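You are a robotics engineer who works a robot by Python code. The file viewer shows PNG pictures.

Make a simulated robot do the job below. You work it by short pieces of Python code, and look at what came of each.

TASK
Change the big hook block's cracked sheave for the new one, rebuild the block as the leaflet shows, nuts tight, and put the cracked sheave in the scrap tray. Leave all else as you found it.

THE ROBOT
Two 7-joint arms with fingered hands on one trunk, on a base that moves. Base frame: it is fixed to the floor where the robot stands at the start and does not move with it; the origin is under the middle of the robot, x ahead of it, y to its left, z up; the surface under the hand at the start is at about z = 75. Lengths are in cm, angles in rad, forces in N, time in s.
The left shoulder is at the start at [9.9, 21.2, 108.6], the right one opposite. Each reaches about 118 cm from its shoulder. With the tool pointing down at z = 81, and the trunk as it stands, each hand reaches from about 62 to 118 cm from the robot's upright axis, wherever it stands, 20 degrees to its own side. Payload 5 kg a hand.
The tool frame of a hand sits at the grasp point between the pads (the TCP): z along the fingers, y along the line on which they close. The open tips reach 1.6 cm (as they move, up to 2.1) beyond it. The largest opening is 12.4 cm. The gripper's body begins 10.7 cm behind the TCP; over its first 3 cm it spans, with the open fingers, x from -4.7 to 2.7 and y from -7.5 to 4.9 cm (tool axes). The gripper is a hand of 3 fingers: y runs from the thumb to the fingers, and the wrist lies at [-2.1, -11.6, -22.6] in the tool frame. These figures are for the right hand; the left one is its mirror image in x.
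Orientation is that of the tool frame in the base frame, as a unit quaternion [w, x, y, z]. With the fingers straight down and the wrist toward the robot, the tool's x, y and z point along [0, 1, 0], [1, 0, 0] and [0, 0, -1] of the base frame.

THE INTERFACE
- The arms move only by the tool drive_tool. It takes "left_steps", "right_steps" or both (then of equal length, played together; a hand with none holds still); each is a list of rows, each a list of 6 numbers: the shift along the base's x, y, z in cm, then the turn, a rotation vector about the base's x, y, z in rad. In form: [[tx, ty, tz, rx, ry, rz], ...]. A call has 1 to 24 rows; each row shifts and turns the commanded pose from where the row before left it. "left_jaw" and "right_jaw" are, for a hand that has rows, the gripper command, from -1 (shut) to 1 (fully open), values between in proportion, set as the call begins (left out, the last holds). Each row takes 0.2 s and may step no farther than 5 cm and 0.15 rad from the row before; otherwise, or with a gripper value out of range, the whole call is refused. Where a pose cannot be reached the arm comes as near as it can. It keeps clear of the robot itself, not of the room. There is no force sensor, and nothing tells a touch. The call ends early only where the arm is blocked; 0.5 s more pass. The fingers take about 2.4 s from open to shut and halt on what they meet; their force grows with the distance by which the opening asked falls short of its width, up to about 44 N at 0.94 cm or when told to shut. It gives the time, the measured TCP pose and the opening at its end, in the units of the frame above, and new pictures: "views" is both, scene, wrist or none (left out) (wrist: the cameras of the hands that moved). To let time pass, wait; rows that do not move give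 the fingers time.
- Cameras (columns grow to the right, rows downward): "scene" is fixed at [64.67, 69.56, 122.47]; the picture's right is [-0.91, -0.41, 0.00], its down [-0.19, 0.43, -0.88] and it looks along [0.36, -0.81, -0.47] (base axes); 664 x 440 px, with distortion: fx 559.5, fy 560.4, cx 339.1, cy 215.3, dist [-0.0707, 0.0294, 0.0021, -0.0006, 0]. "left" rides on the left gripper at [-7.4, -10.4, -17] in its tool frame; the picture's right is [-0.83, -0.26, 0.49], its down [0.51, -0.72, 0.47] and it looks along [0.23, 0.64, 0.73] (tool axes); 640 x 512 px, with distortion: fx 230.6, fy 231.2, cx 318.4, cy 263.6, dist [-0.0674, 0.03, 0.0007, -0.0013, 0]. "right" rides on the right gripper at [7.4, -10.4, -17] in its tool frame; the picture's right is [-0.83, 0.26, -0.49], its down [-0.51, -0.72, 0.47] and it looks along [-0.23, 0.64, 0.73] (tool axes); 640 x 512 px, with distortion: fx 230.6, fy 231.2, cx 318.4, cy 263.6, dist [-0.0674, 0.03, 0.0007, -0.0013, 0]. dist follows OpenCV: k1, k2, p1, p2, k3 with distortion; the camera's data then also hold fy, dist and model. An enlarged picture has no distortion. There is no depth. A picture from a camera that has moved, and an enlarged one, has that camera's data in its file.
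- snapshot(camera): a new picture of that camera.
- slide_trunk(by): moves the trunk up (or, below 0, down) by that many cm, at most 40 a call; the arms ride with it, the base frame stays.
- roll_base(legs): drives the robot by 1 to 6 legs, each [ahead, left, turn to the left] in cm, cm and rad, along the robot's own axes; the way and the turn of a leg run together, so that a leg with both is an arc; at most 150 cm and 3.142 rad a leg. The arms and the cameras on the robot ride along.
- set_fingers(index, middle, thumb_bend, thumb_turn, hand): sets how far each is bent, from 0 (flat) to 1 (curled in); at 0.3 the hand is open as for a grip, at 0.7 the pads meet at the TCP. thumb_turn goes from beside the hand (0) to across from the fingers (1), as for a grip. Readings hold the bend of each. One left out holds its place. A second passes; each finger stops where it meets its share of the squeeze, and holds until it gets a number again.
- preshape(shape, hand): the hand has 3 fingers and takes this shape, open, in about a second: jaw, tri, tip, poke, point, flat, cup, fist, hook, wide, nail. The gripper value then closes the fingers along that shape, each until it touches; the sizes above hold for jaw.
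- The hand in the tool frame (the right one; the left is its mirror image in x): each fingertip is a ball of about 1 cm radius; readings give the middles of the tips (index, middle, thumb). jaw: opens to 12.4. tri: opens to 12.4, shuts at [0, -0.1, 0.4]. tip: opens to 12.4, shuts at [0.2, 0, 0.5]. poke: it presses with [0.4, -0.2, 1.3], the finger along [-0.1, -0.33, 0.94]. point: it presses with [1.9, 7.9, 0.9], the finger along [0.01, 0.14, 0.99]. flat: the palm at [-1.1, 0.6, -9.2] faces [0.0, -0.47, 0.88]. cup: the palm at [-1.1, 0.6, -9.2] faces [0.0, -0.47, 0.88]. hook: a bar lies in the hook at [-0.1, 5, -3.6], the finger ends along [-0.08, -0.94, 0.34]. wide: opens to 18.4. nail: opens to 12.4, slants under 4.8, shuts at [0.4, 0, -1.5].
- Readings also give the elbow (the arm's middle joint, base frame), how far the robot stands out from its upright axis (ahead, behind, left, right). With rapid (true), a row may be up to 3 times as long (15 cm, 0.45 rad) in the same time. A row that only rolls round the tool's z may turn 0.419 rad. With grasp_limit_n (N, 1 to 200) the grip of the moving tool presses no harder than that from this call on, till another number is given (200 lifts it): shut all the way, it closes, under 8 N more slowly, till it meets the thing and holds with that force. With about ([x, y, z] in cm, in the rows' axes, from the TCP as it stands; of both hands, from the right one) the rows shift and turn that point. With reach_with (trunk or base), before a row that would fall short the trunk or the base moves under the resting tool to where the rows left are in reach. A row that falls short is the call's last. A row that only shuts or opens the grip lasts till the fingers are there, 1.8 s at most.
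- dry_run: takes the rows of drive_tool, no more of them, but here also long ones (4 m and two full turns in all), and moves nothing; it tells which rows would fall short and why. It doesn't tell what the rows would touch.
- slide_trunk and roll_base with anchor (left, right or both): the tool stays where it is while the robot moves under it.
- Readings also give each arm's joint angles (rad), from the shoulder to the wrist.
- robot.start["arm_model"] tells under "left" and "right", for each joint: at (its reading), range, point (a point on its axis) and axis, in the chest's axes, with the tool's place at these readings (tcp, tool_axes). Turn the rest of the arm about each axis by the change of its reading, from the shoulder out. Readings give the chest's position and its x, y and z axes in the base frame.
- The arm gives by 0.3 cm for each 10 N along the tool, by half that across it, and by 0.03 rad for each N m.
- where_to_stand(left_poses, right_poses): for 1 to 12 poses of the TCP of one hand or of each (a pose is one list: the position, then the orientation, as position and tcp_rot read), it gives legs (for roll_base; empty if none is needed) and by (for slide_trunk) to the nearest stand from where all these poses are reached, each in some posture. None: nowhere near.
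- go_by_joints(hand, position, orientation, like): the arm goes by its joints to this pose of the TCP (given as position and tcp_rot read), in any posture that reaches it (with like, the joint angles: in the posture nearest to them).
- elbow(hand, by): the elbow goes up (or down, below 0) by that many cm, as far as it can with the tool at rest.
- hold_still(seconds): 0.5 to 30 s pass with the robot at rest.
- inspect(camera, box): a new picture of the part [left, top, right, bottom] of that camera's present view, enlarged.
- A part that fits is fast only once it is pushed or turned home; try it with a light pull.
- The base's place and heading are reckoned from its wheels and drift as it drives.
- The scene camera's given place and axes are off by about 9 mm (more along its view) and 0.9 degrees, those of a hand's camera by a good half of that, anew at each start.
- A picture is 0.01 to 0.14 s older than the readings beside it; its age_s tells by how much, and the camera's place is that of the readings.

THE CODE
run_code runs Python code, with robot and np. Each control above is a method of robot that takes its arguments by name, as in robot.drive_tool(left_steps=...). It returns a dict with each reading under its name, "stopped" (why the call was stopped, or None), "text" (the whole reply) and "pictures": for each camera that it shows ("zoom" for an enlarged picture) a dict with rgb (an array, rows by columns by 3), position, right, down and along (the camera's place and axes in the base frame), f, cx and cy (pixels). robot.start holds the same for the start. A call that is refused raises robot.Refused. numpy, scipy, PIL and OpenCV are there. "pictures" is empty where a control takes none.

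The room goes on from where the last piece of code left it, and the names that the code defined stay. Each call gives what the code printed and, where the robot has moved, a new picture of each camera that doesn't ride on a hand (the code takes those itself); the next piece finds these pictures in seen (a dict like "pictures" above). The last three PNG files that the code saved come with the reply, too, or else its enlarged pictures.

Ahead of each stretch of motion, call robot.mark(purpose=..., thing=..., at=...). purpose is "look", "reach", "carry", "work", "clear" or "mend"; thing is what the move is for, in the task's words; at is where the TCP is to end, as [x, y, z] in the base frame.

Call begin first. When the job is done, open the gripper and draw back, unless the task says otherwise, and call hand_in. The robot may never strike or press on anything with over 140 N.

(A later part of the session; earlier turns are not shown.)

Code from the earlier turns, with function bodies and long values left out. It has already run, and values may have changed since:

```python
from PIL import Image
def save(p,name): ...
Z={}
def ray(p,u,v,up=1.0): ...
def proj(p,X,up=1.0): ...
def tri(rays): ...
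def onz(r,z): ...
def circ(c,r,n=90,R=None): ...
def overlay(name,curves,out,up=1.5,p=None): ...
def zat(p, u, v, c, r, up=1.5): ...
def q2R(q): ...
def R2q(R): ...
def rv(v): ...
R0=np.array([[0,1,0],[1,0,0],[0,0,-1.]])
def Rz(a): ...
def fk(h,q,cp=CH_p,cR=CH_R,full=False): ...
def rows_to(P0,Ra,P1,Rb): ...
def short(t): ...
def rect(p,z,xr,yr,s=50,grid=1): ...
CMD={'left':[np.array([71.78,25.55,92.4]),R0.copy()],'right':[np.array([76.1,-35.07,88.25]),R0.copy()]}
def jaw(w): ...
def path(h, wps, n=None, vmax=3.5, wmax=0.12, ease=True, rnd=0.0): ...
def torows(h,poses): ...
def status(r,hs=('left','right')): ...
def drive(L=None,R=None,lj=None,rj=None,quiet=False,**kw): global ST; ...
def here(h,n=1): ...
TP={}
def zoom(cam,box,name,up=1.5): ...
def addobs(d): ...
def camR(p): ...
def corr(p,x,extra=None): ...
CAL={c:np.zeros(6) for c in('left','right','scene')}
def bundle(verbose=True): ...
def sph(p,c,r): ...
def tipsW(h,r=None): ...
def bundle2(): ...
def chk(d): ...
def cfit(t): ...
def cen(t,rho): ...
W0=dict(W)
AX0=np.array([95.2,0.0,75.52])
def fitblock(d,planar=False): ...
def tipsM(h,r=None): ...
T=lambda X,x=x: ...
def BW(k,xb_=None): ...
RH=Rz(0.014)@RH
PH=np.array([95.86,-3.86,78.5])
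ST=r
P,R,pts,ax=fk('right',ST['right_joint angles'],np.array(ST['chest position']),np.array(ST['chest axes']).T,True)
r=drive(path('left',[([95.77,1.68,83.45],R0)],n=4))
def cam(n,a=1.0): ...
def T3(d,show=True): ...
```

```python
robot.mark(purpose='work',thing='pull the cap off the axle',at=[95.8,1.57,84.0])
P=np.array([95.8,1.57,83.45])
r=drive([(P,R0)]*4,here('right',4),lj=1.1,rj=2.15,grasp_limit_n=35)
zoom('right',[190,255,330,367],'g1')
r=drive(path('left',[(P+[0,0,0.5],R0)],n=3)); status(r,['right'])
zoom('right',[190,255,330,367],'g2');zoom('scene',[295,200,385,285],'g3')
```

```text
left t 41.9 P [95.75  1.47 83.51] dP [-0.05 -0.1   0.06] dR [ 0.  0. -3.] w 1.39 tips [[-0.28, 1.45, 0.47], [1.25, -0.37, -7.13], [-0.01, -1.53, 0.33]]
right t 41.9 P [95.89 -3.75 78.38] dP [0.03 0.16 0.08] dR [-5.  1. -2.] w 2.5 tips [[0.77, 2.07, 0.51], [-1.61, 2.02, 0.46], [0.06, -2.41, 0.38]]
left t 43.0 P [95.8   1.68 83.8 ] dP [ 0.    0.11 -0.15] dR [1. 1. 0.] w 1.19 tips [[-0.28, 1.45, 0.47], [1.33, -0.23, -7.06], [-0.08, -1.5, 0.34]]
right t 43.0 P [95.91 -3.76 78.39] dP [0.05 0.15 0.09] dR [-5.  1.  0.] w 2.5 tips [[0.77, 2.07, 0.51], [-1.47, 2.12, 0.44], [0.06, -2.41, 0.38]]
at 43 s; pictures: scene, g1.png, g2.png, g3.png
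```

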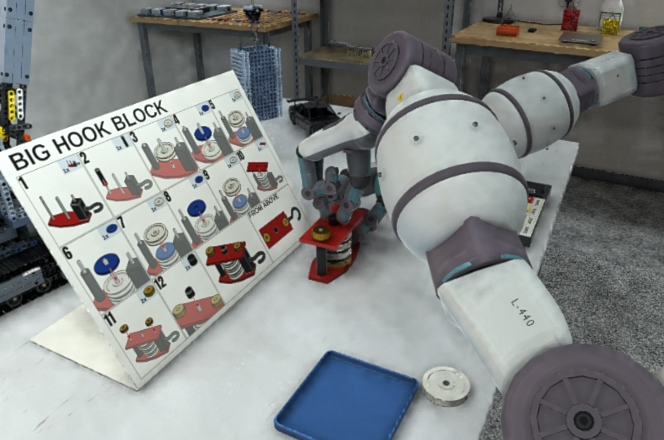

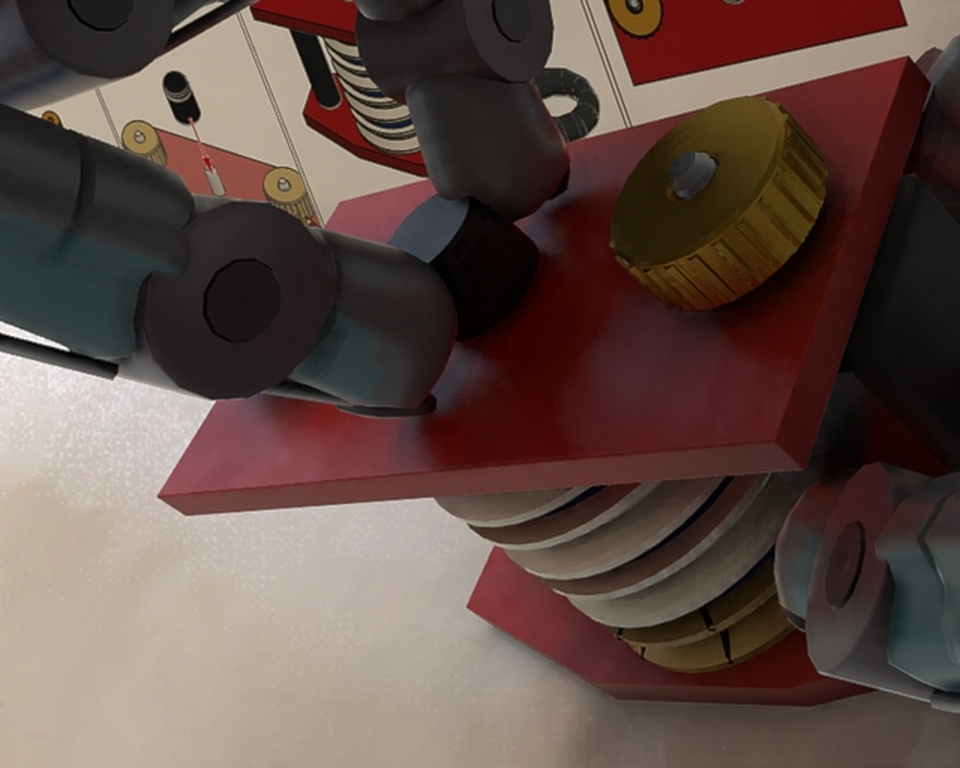

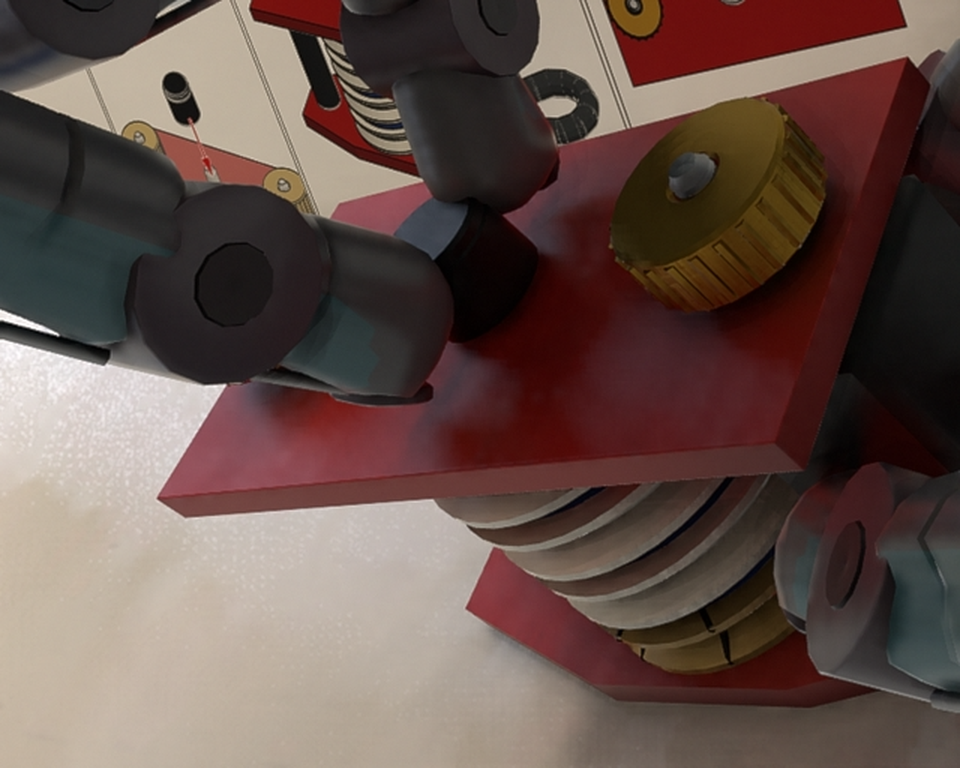

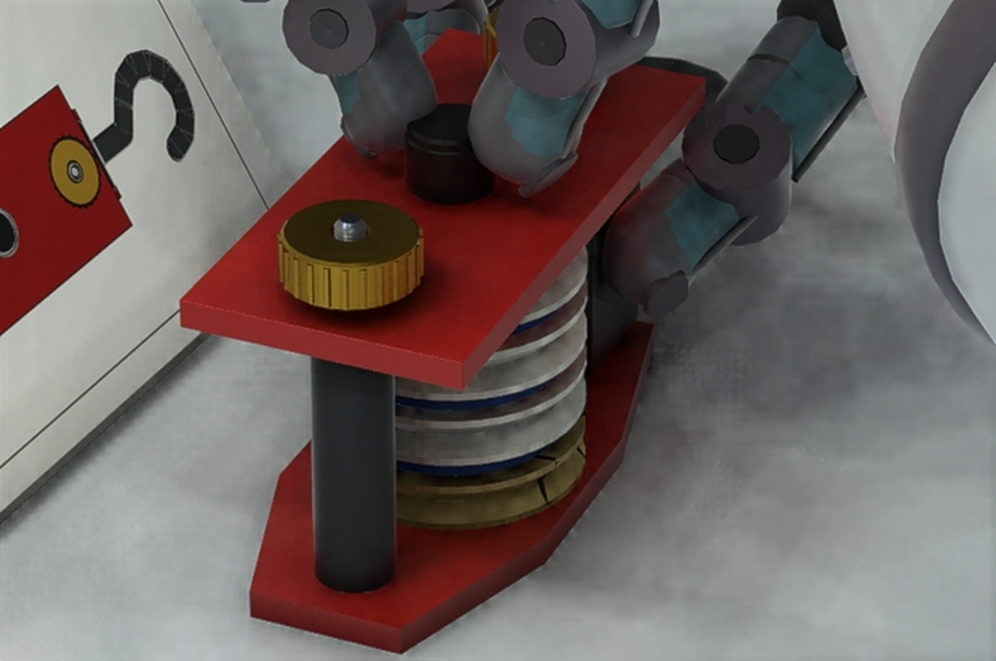

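```python
zoom('left',[285,275,365,339],'g1');zoom('scene',[315,203,355,230],'g3');zoom('right',[225,265,285,313],'g2')
print(ST['left_bend'])
```

```text
[0.66, 1.0, 0.66, 1.0]
at 43 s; pictures: g1.png, g3.png, g2.png
```

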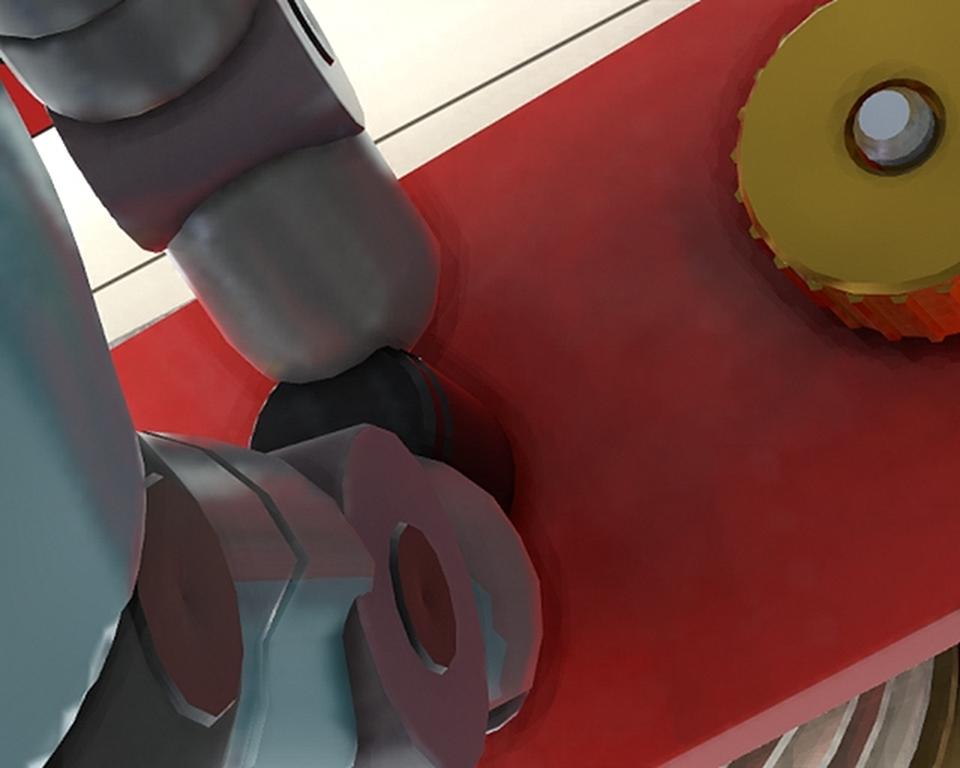

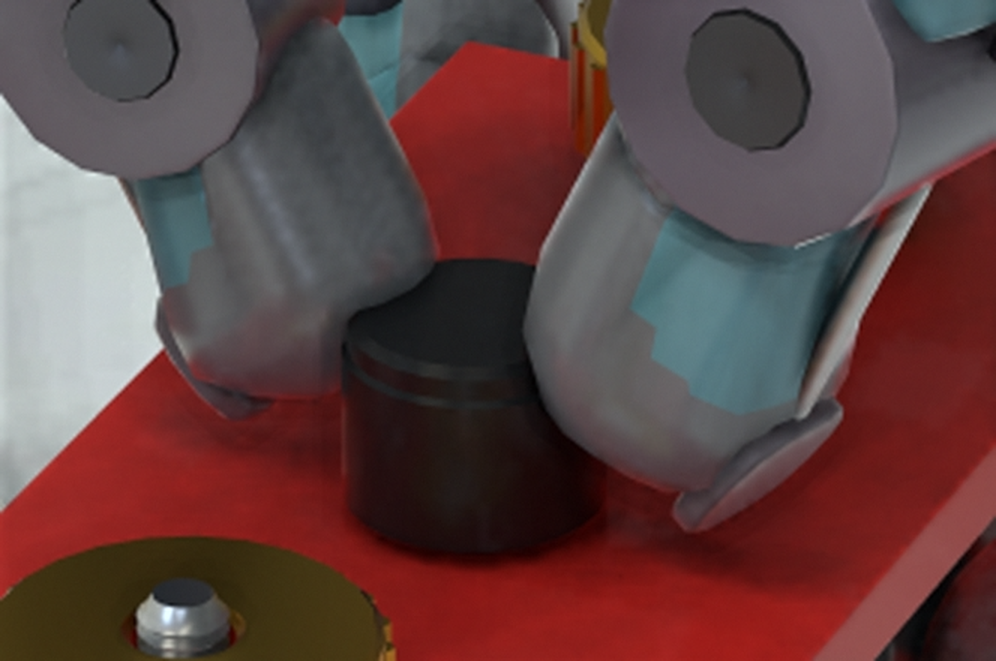

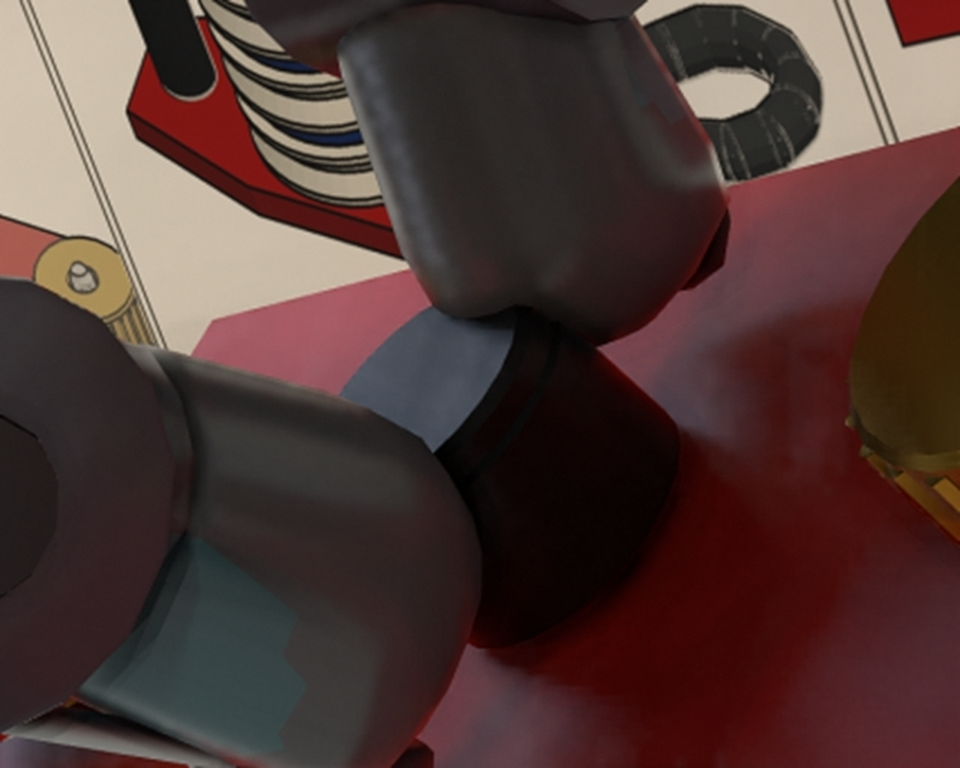

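```python
def ony(r,y):
    o,d=r; return o+d*(y-o[1])/d[1]
print('cap base near',[zat(cam('g3'),474,553,[95.85,1.5],0.88),zat(cam('g3'),474,366,[95.85,1.5],0.8)], onz(ray(cam('g3'),474,312,1.5),83.08))
for y in (1.4,1.6,1.8,2.0):
    print(y,'thumb nail',ony(ray(cam('g3'),688,530,1.5),y),'index nail',ony(ray(cam('g3'),240,418,1.5),y-0.2),ony(ray(cam('g2'),690,290,1.5),y-0.7))
print(tipsM('left'))
RS=rv([-1.13,0,0])@R0
rows=rows_to(CMD['left'][0],R0,[95.85,3.0,85.5],rv([-0.6,0,0])@R0)+rows_to([95.85,3.0,85.5],rv([-0.6,0,0])@R0,[95.85,2,83],RS)
print(robot.dry_run(left_steps=rows)['text'])
```

```text
cap base near [array([95.53,  2.32, 81.78]), array([95.56,  2.24, 83.16])] [95.95  1.4  83.08]
1.4 thumb nail [94.37  1.4  81.76] index nail [97.81  1.2  81.77] [97.06  0.7  82.28]
1.6 thumb nail [94.28  1.6  81.88] index nail [97.72  1.4  81.89] [97.2   0.9  82.16]
1.8 thumb nail [94.19  1.8  82.  ] index nail [97.62  1.6  82.01] [97.33  1.1  82.04]
2.0 thumb nail [94.1   2.   82.12] index nail [97.52  1.8  82.13] [97.46  1.3  81.92]
[[97.25  1.4  83.33]
 [95.58  3.   90.86]
 [94.3   1.6  83.46]]
every row is in reach
left fingertips at the last pose, as now bent (base frame): [[97.2, 1.5, 83.1], [95.6, 9.0, 84.9], [94.3, 1.7, 83.0]]
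at 43 s; pictures: scene
```

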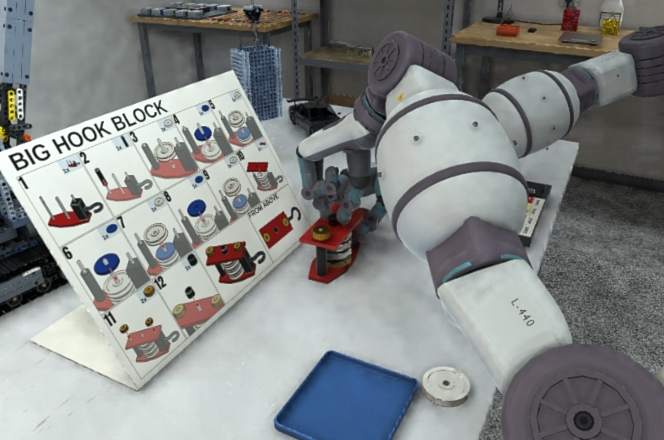

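```python
robot.mark(purpose='mend',thing='cap',at=[95.8,1.6,84.6])
r=drive(path('left',[([95.8,1.6,84.8],R0)],n=3),lj=3.0)
r=robot.preshape(shape='nail',hand='left'); ST=r; status(r,['left'])
r=drive(here('left'),lj=2.7)
zoom('left',[265,250,365,330],'g1');zoom('scene',[300,175,375,225],'g3');zoom('right',[170,215,300,319],'g2')
```

```text
left t 44.0 P [95.8   1.72 84.78] dP [ 0.    0.12 -0.02] dR [0. 0. 1.] w 2.96 tips [[-0.18, 2.41, 0.51], [1.29, -0.48, -6.26], [0.0, -2.48, 0.31]]
left t 45.0 P [95.78  1.68 84.79] dP [-0.02  0.08 -0.01] dR [0. 0. 0.] w 11.2 tips [[0.0, 7.08, 0.24], [1.23, -0.49, -5.68], [0.01, -7.15, 0.2]]
left t 47.4 P [95.78  1.68 84.79] dP [-0.02  0.08 -0.01] dR [0. 0. 0.] w 2.67 tips [[-0.49, 2.18, -1.43], [1.27, -0.5, -5.69], [-0.33, -2.47, -1.6]]
at 47 s; pictures: scene, g1.png, g3.png, g2.png
```

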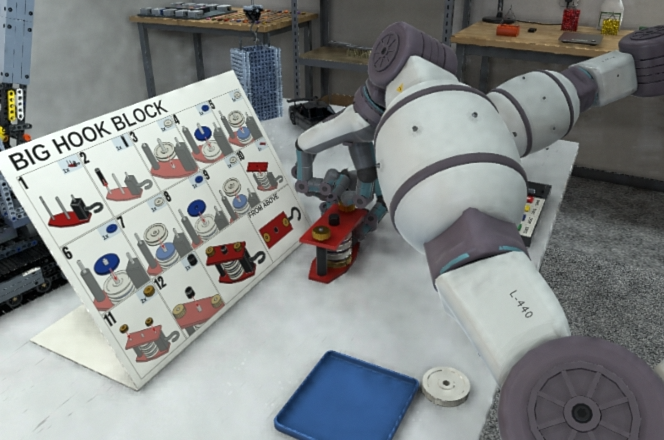

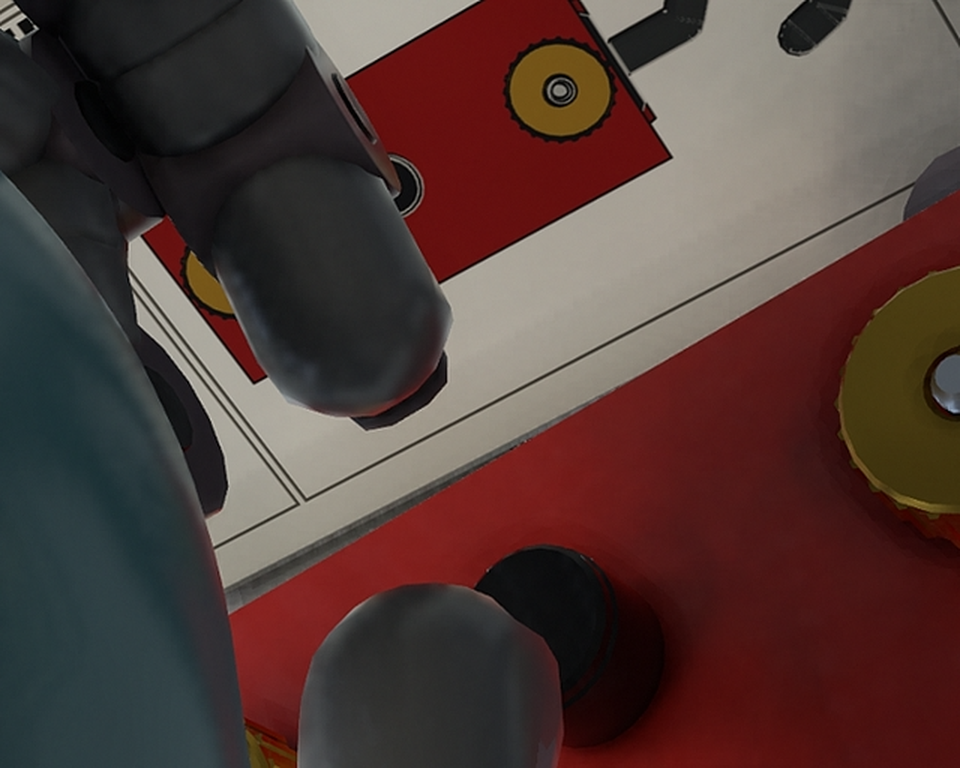

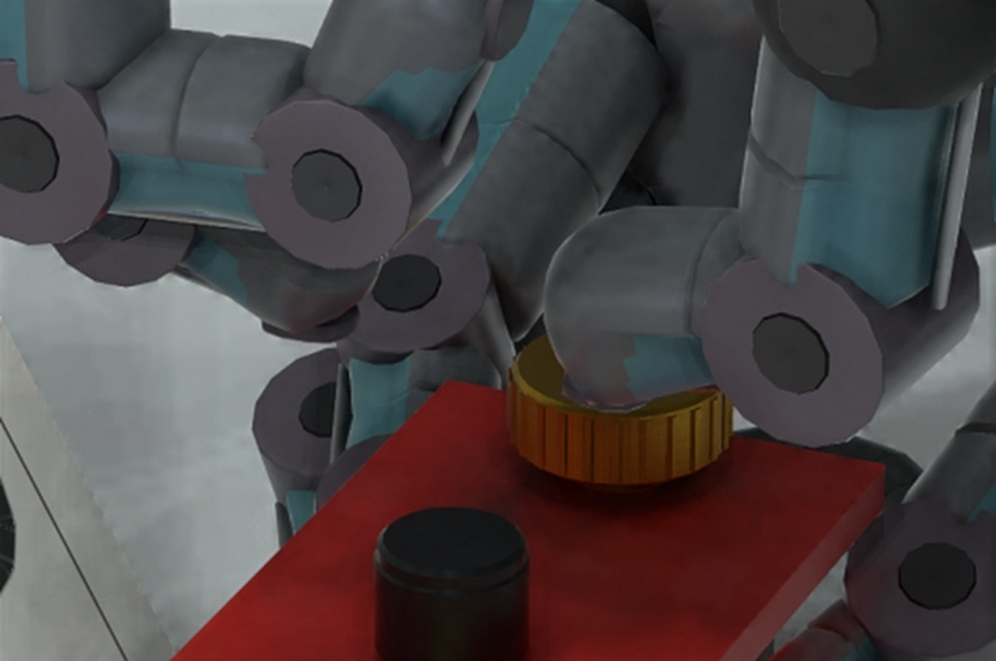

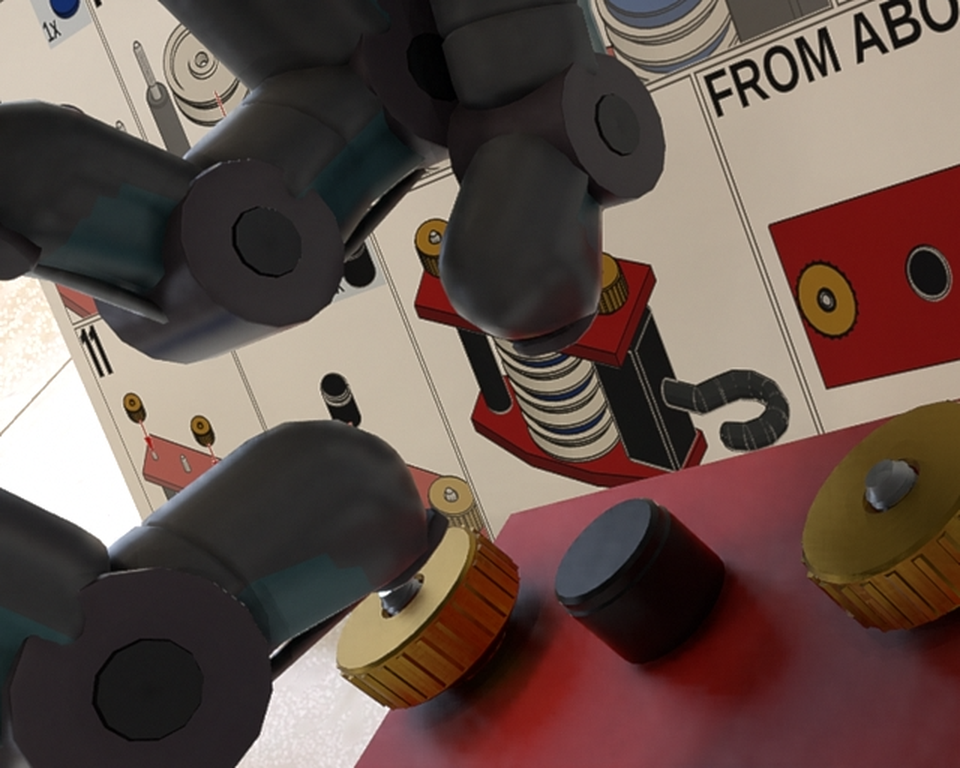

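```python
print(tipsM('left'))
T3({'g1':(400,418),'g2':(556,347),'g3':(335,338)}); T3({'g2':(440,522),'g3':(585,402)})
T3({'g1':(538,612),'g2':(606,548),'g3':(452,541)})
for n in ('g2','g3','g1'):
    p=cam(n); overlay(n,[sph(p,t,1.0) for t in tipsM('left')[[0,2]]],'o_'+n+'.png',p=p)
```

```text
[[97.96  1.19 86.22]
 [95.28  2.95 90.48]
 [93.31  1.35 86.39]]
[97.3   1.43 85.25] [0.21 0.12 0.14]
[94.4   1.25 85.18] [0.12 0.12]
[95.79  1.56 83.08] [0.1  0.03 0.09]
at 47 s; pictures: o_g2.png, o_g3.png, o_g1.png
```

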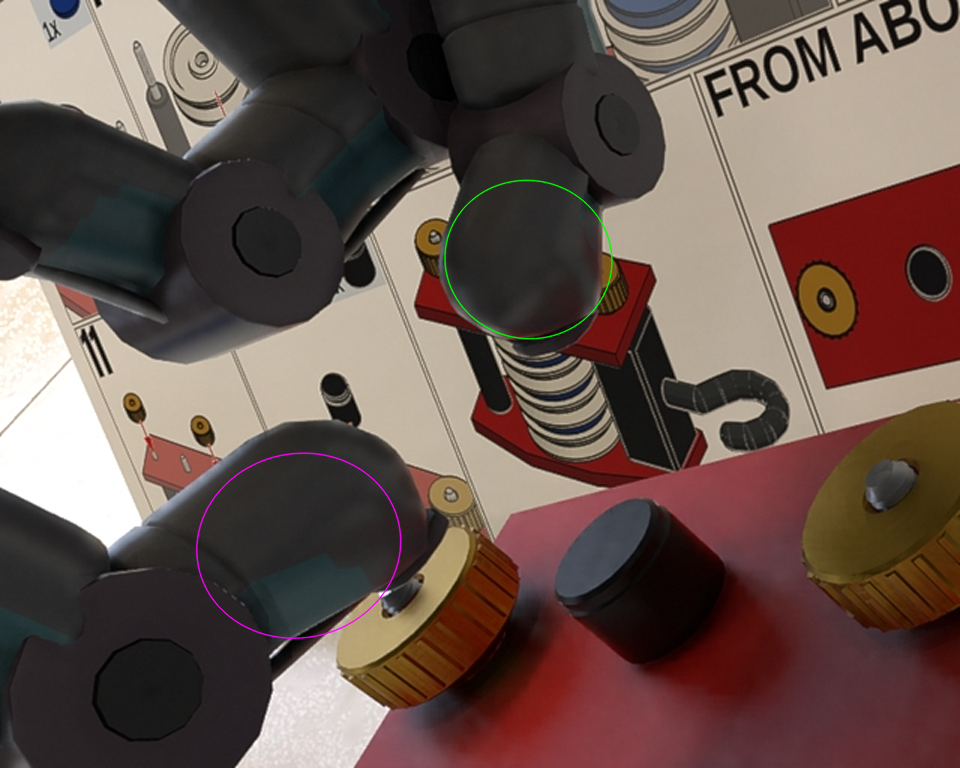

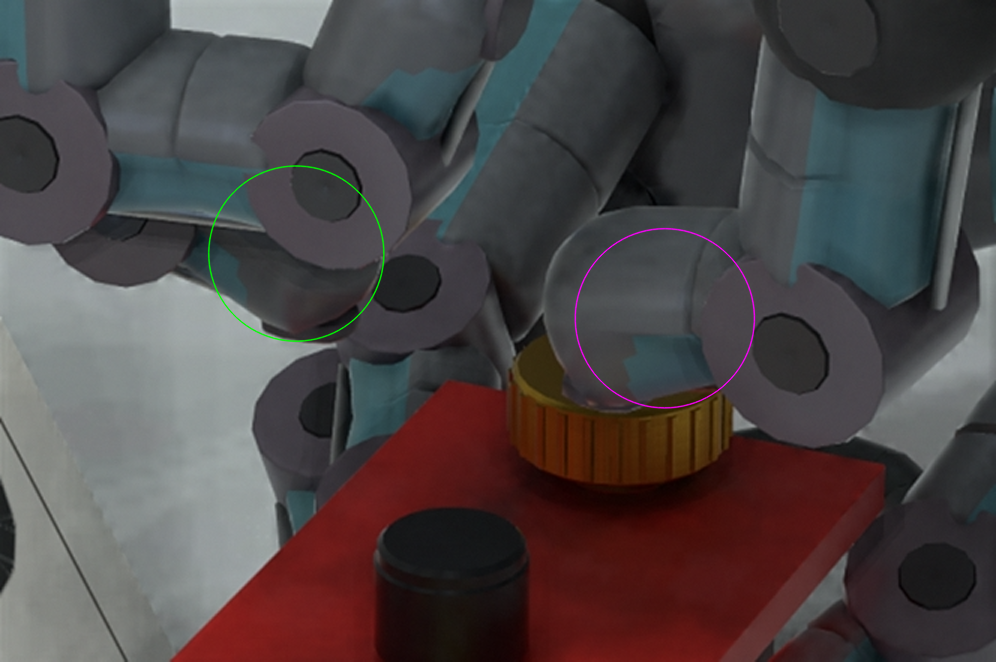

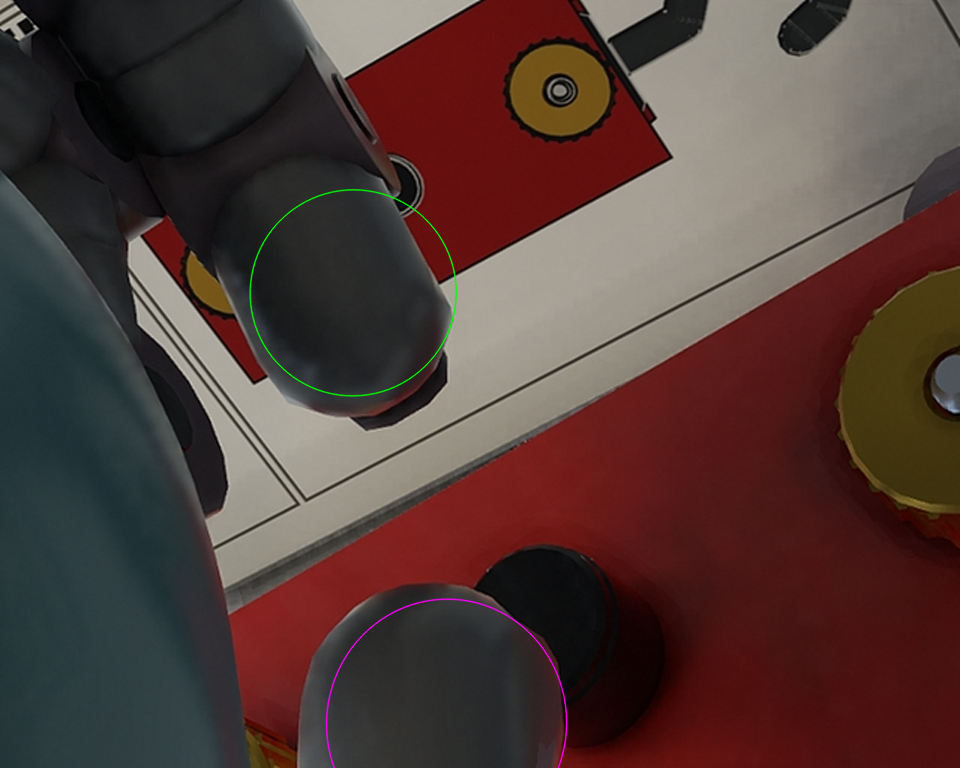

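```python
P=np.array([95.78,1.85,81.33])
robot.mark(purpose='reach',thing='cap',at=list(P))
r=drive(path('left',[([95.78,1.85,83.8],R0),(P,R0)],n=5),lj=3.1)
zoom('scene',[305,195,365,235],'g1')
robot.mark(purpose='work',thing='pull the cap off the axle',at=list(P+[0,0,0.6]))
r=drive(here('left',3),lj=1.0,grasp_limit_n=40)
r=drive(path('left',[(P+[0,0,0.6],R0)],n=3)); status(r,['right'])
zoom('right',[190,255,330,367],'g2');zoom('scene',[295,200,385,285],'g3')
```

```text
left t 48.7 P [95.64  1.98 81.35] dP [-0.14  0.13  0.02] dR [0. 0. 0.] w 2.96 tips [[-0.46, 2.49, -1.42], [1.27, -0.5, -5.69], [-0.24, -2.54, -1.7]]
left t 50.8 P [95.62  1.98 81.38] dP [-0.16  0.13  0.05] dR [0. 0. 0.] w 1.0 tips [[-0.51, 1.41, -1.47], [1.14, -0.43, -6.71], [-0.33, -1.86, -1.7]]
left t 51.9 P [95.64  1.85 81.99] dP [-0.14  0.    0.06] dR [0. 0. 0.] w 0.99 tips [[-0.51, 1.41, -1.47], [1.21, -0.32, -6.23], [-0.33, -1.86, -1.7]]
right t 51.9 P [96.01 -3.71 78.48] dP [0.15 0.2  0.18] dR [-5.  3.  2.] w 2.52 tips [[0.83, 1.96, 0.48], [-1.6, 2.07, 0.43], [0.02, -2.38, 0.38]]
at 52 s; pictures: scene, g1.png, g2.png, g3.png
```

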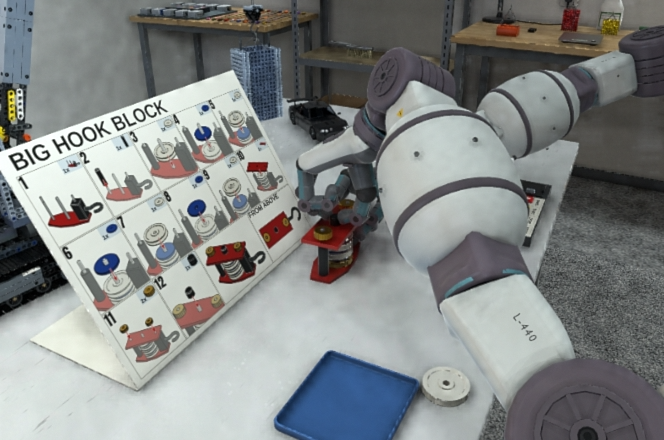

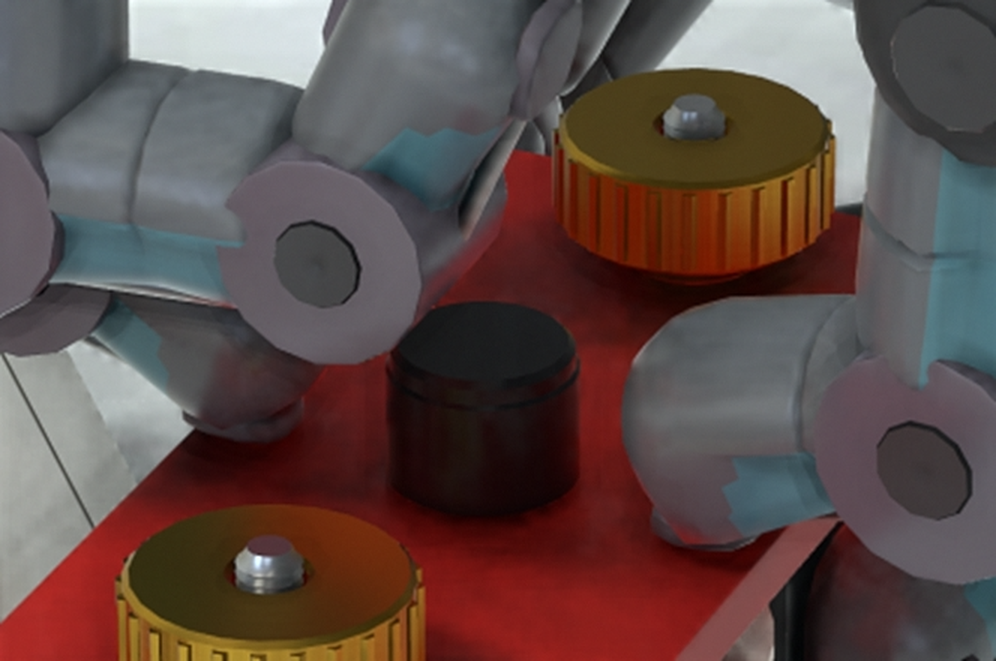

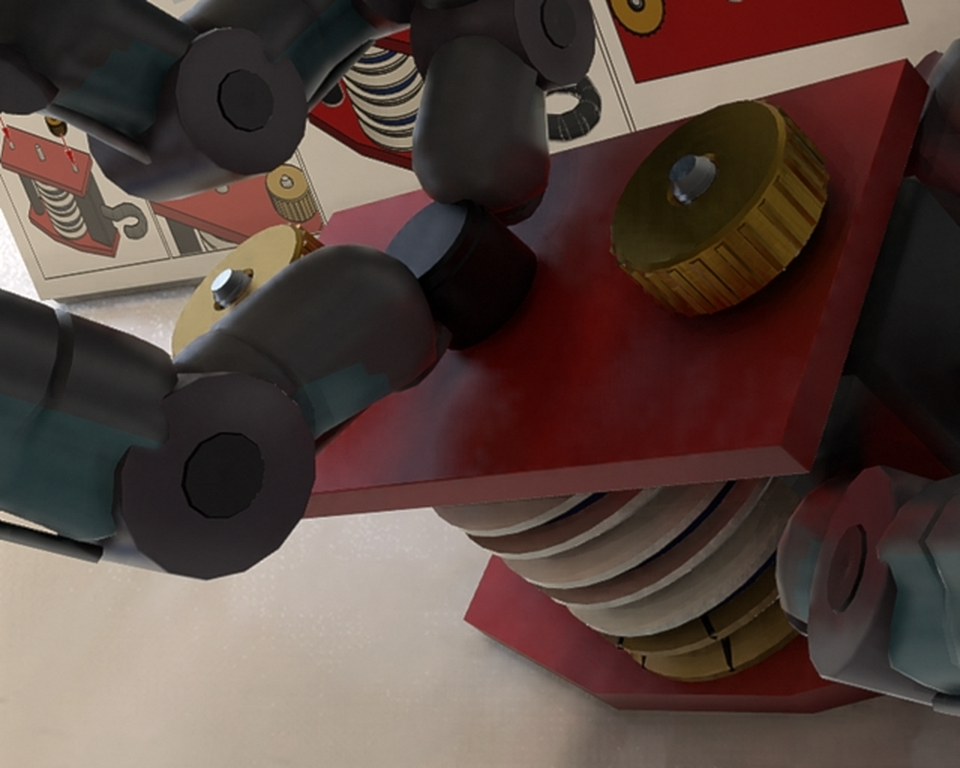

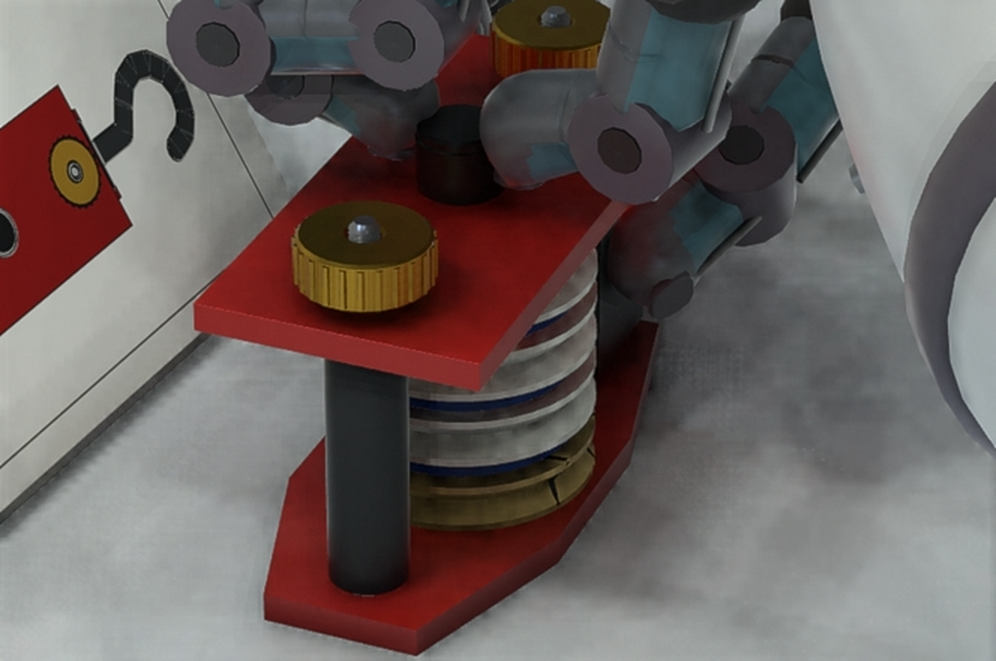

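```python
c=T3({'g3':(459,123),'g2':(428,244)})
P=np.array([c[0]+0.03,1.85,81.25])
robot.mark(purpose='mend',thing='cap',at=list(P))
r=drive(here('left',2)+path('left',[(P,R0)],n=2),lj=2.5)
robot.mark(purpose='work',thing='pull the cap off the axle',at=list(P+[0,0,0.6]))
r=drive(here('left',3),lj=0,grasp_limit_n=30); print(r['left_bend'])
zoom('right',[205,265,305,345],'g2');zoom('scene',[305,195,365,235],'g3');zoom('left',[265,265,365,345],'g1')
```

```text
[95.7   1.39 83.02] [0.1 0.1]
left t 53.9 P [95.5   1.9  81.33] dP [-0.23  0.05  0.08] dR [ 0. -3.  0.] w 2.61 tips [[-0.35, 2.34, -1.48], [1.29, -0.36, -5.66], [-0.22, -2.29, -1.71]]
left t 56.0 P [95.61  1.88 81.54] dP [-0.12  0.03  0.29] dR [ 1. -4.  0.] w 0.83 tips [[-0.6, 1.72, -1.27], [1.31, -0.47, -5.81], [-0.24, -1.66, -1.33]]
[0.73, 0.94, 0.5, 1.0]
at 56 s; pictures: scene, g2.png, g3.png, g1.png
```

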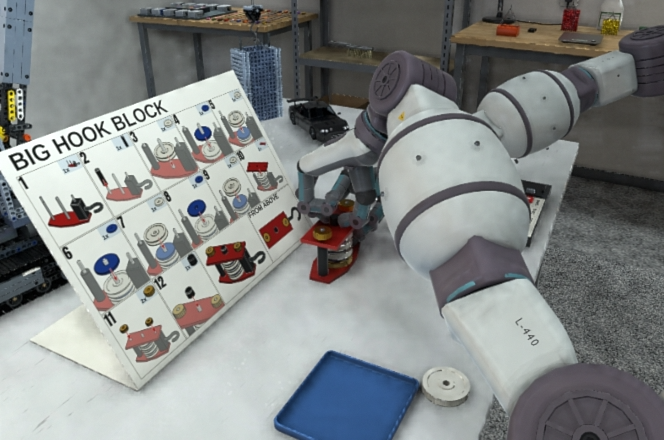

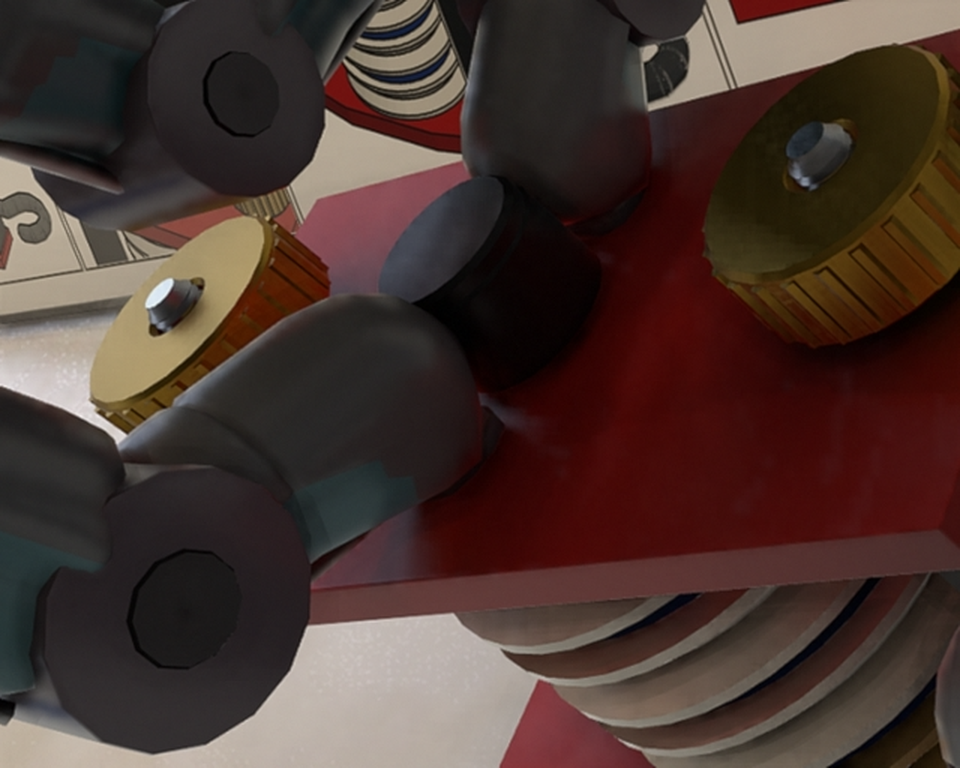

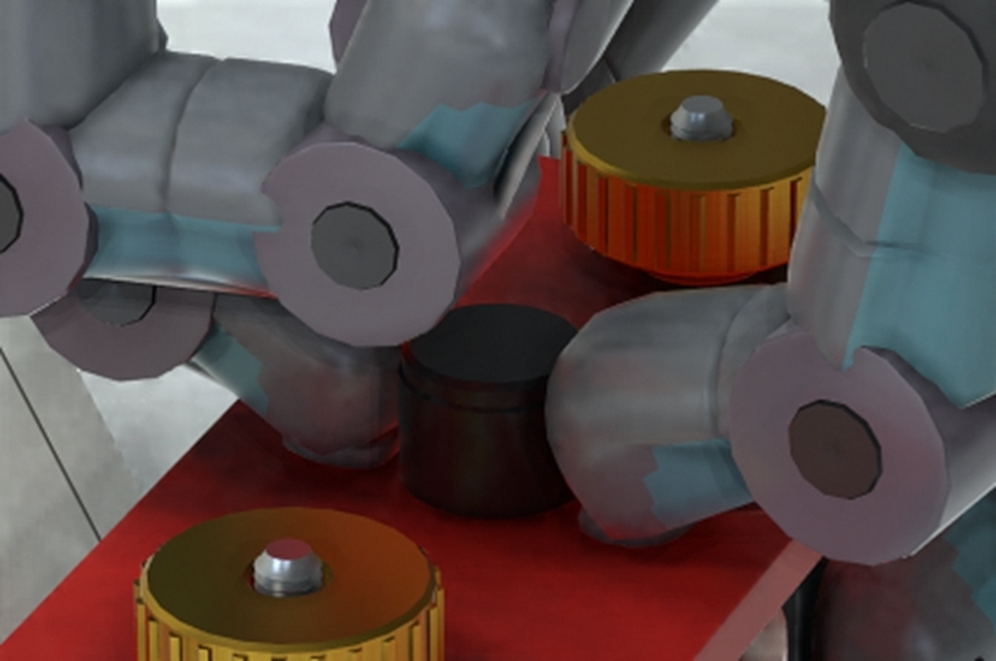

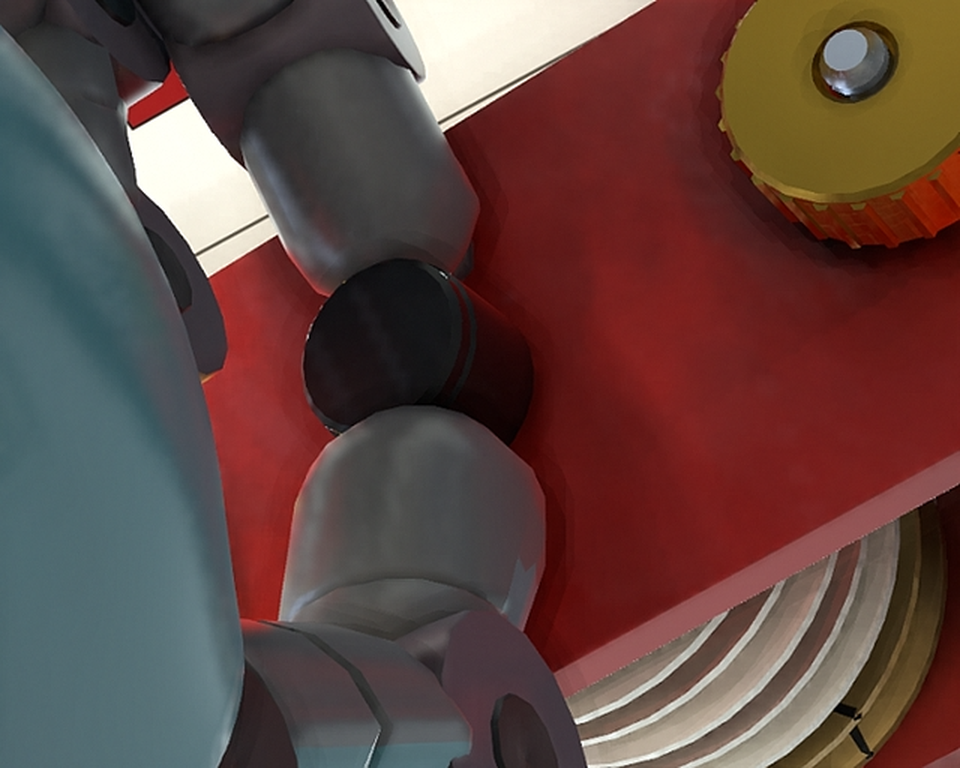

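```python
r=drive(path('left',[(P+[0,0,0.9],R0)],n=4)); status(r,['right'])
zoom('right',[190,255,330,367],'g2');zoom('scene',[295,200,385,285],'g3')
```

```text
left t 57.3 P [95.7   1.8  81.91] dP [-0.03 -0.05 -0.24] dR [3. 0. 0.] w 0.57 tips [[-0.64, 1.46, -1.32], [1.32, -0.33, -6.26], [-0.23, -1.5, -1.47]]
right t 57.3 P [96.07 -3.71 78.48] dP [0.21 0.2  0.18] dR [-4.  2.  1.] w 2.48 tips [[0.9, 1.99, 0.51], [-1.5, 2.04, 0.55], [0.14, -2.35, 0.36]]
at 57 s; pictures: scene, g2.png, g3.png
```

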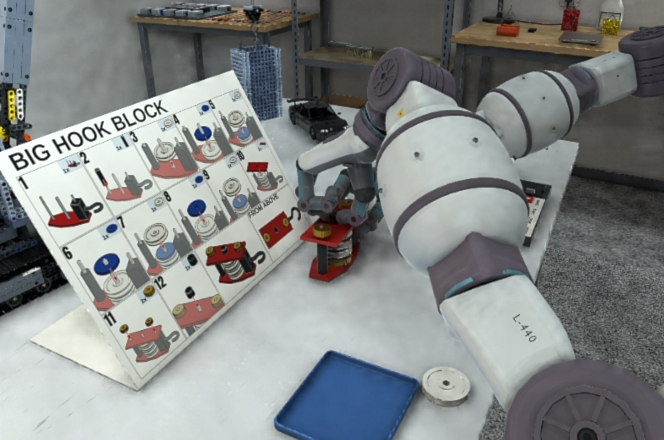

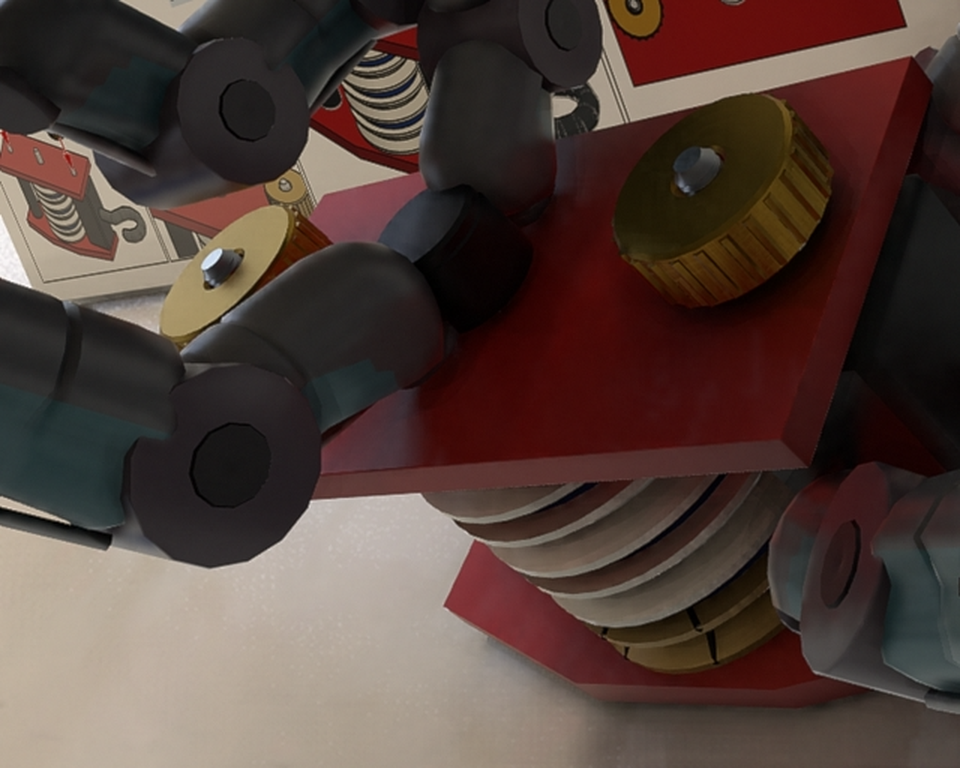

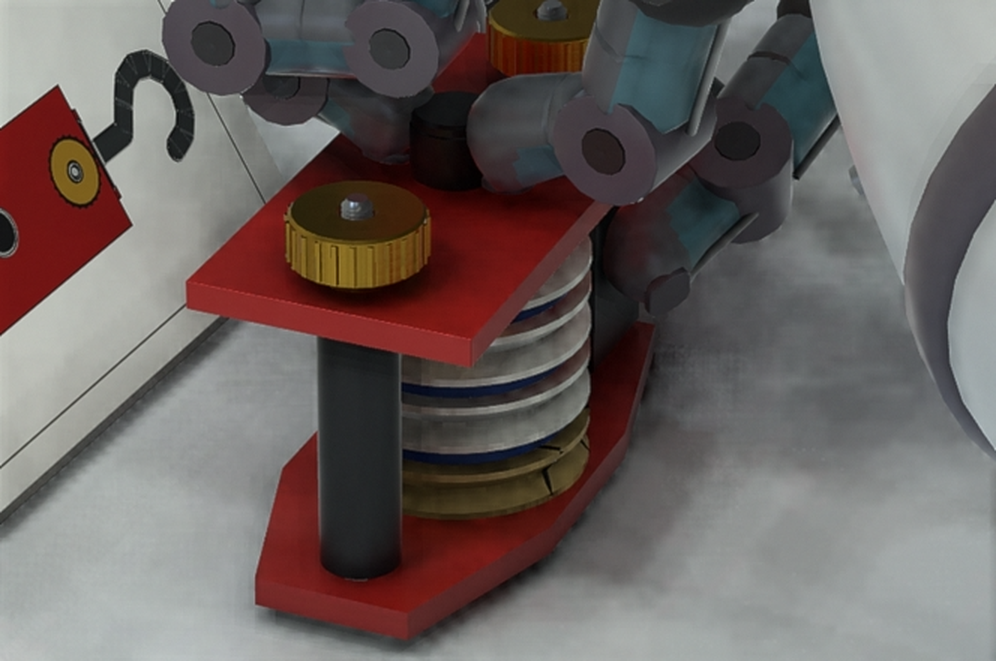

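```python
x=fitblock({'studA':{'g3':(355,200),'g2':(212,261)},'tAn':{'g3':(471,341)},'tAf':{'g3':(187,282)},'tBn':{'g2':(781,436)},'bAn_t':{'g3':(409,614),'g2':(443,605)},'bAf_t':{'g3':(255,580)},'bBn_t':{'g3':(655,324)},'tBf':{'g2':(912,56)},'studB':{'g2':(688,163),'g3':(550,5)}})
print(AX0+x[:3]+rv(x[3:])@(W0['cap']-AX0), tipsM('left'))
zoom('scene',[318,205,358,232],'g3');zoom('right',[230,275,290,323],'g2');zoom('left',[280,280,350,336],'g1')
for n in ('g1','g2','g3'):
    a=Z[n]['rgb'].astype(float)/255; Image.fromarray((255*a**0.55).astype(np.uint8)).resize((int(a.shape[1]*1.5),int(a.shape[0]*1.5)),Image.LANCZOS).save(n+'.png')
```

```text
block shift [ 0.56  1.6   0.22  0.03  0.01 -0.02] rms 0.017404899154813983
[95.87  1.39 83.33] [[97.16  1.16 83.23]
 [95.37  3.1  88.17]
 [94.2   1.57 83.38]]
at 57 s; pictures: g1.png, g2.png, g3.png
```

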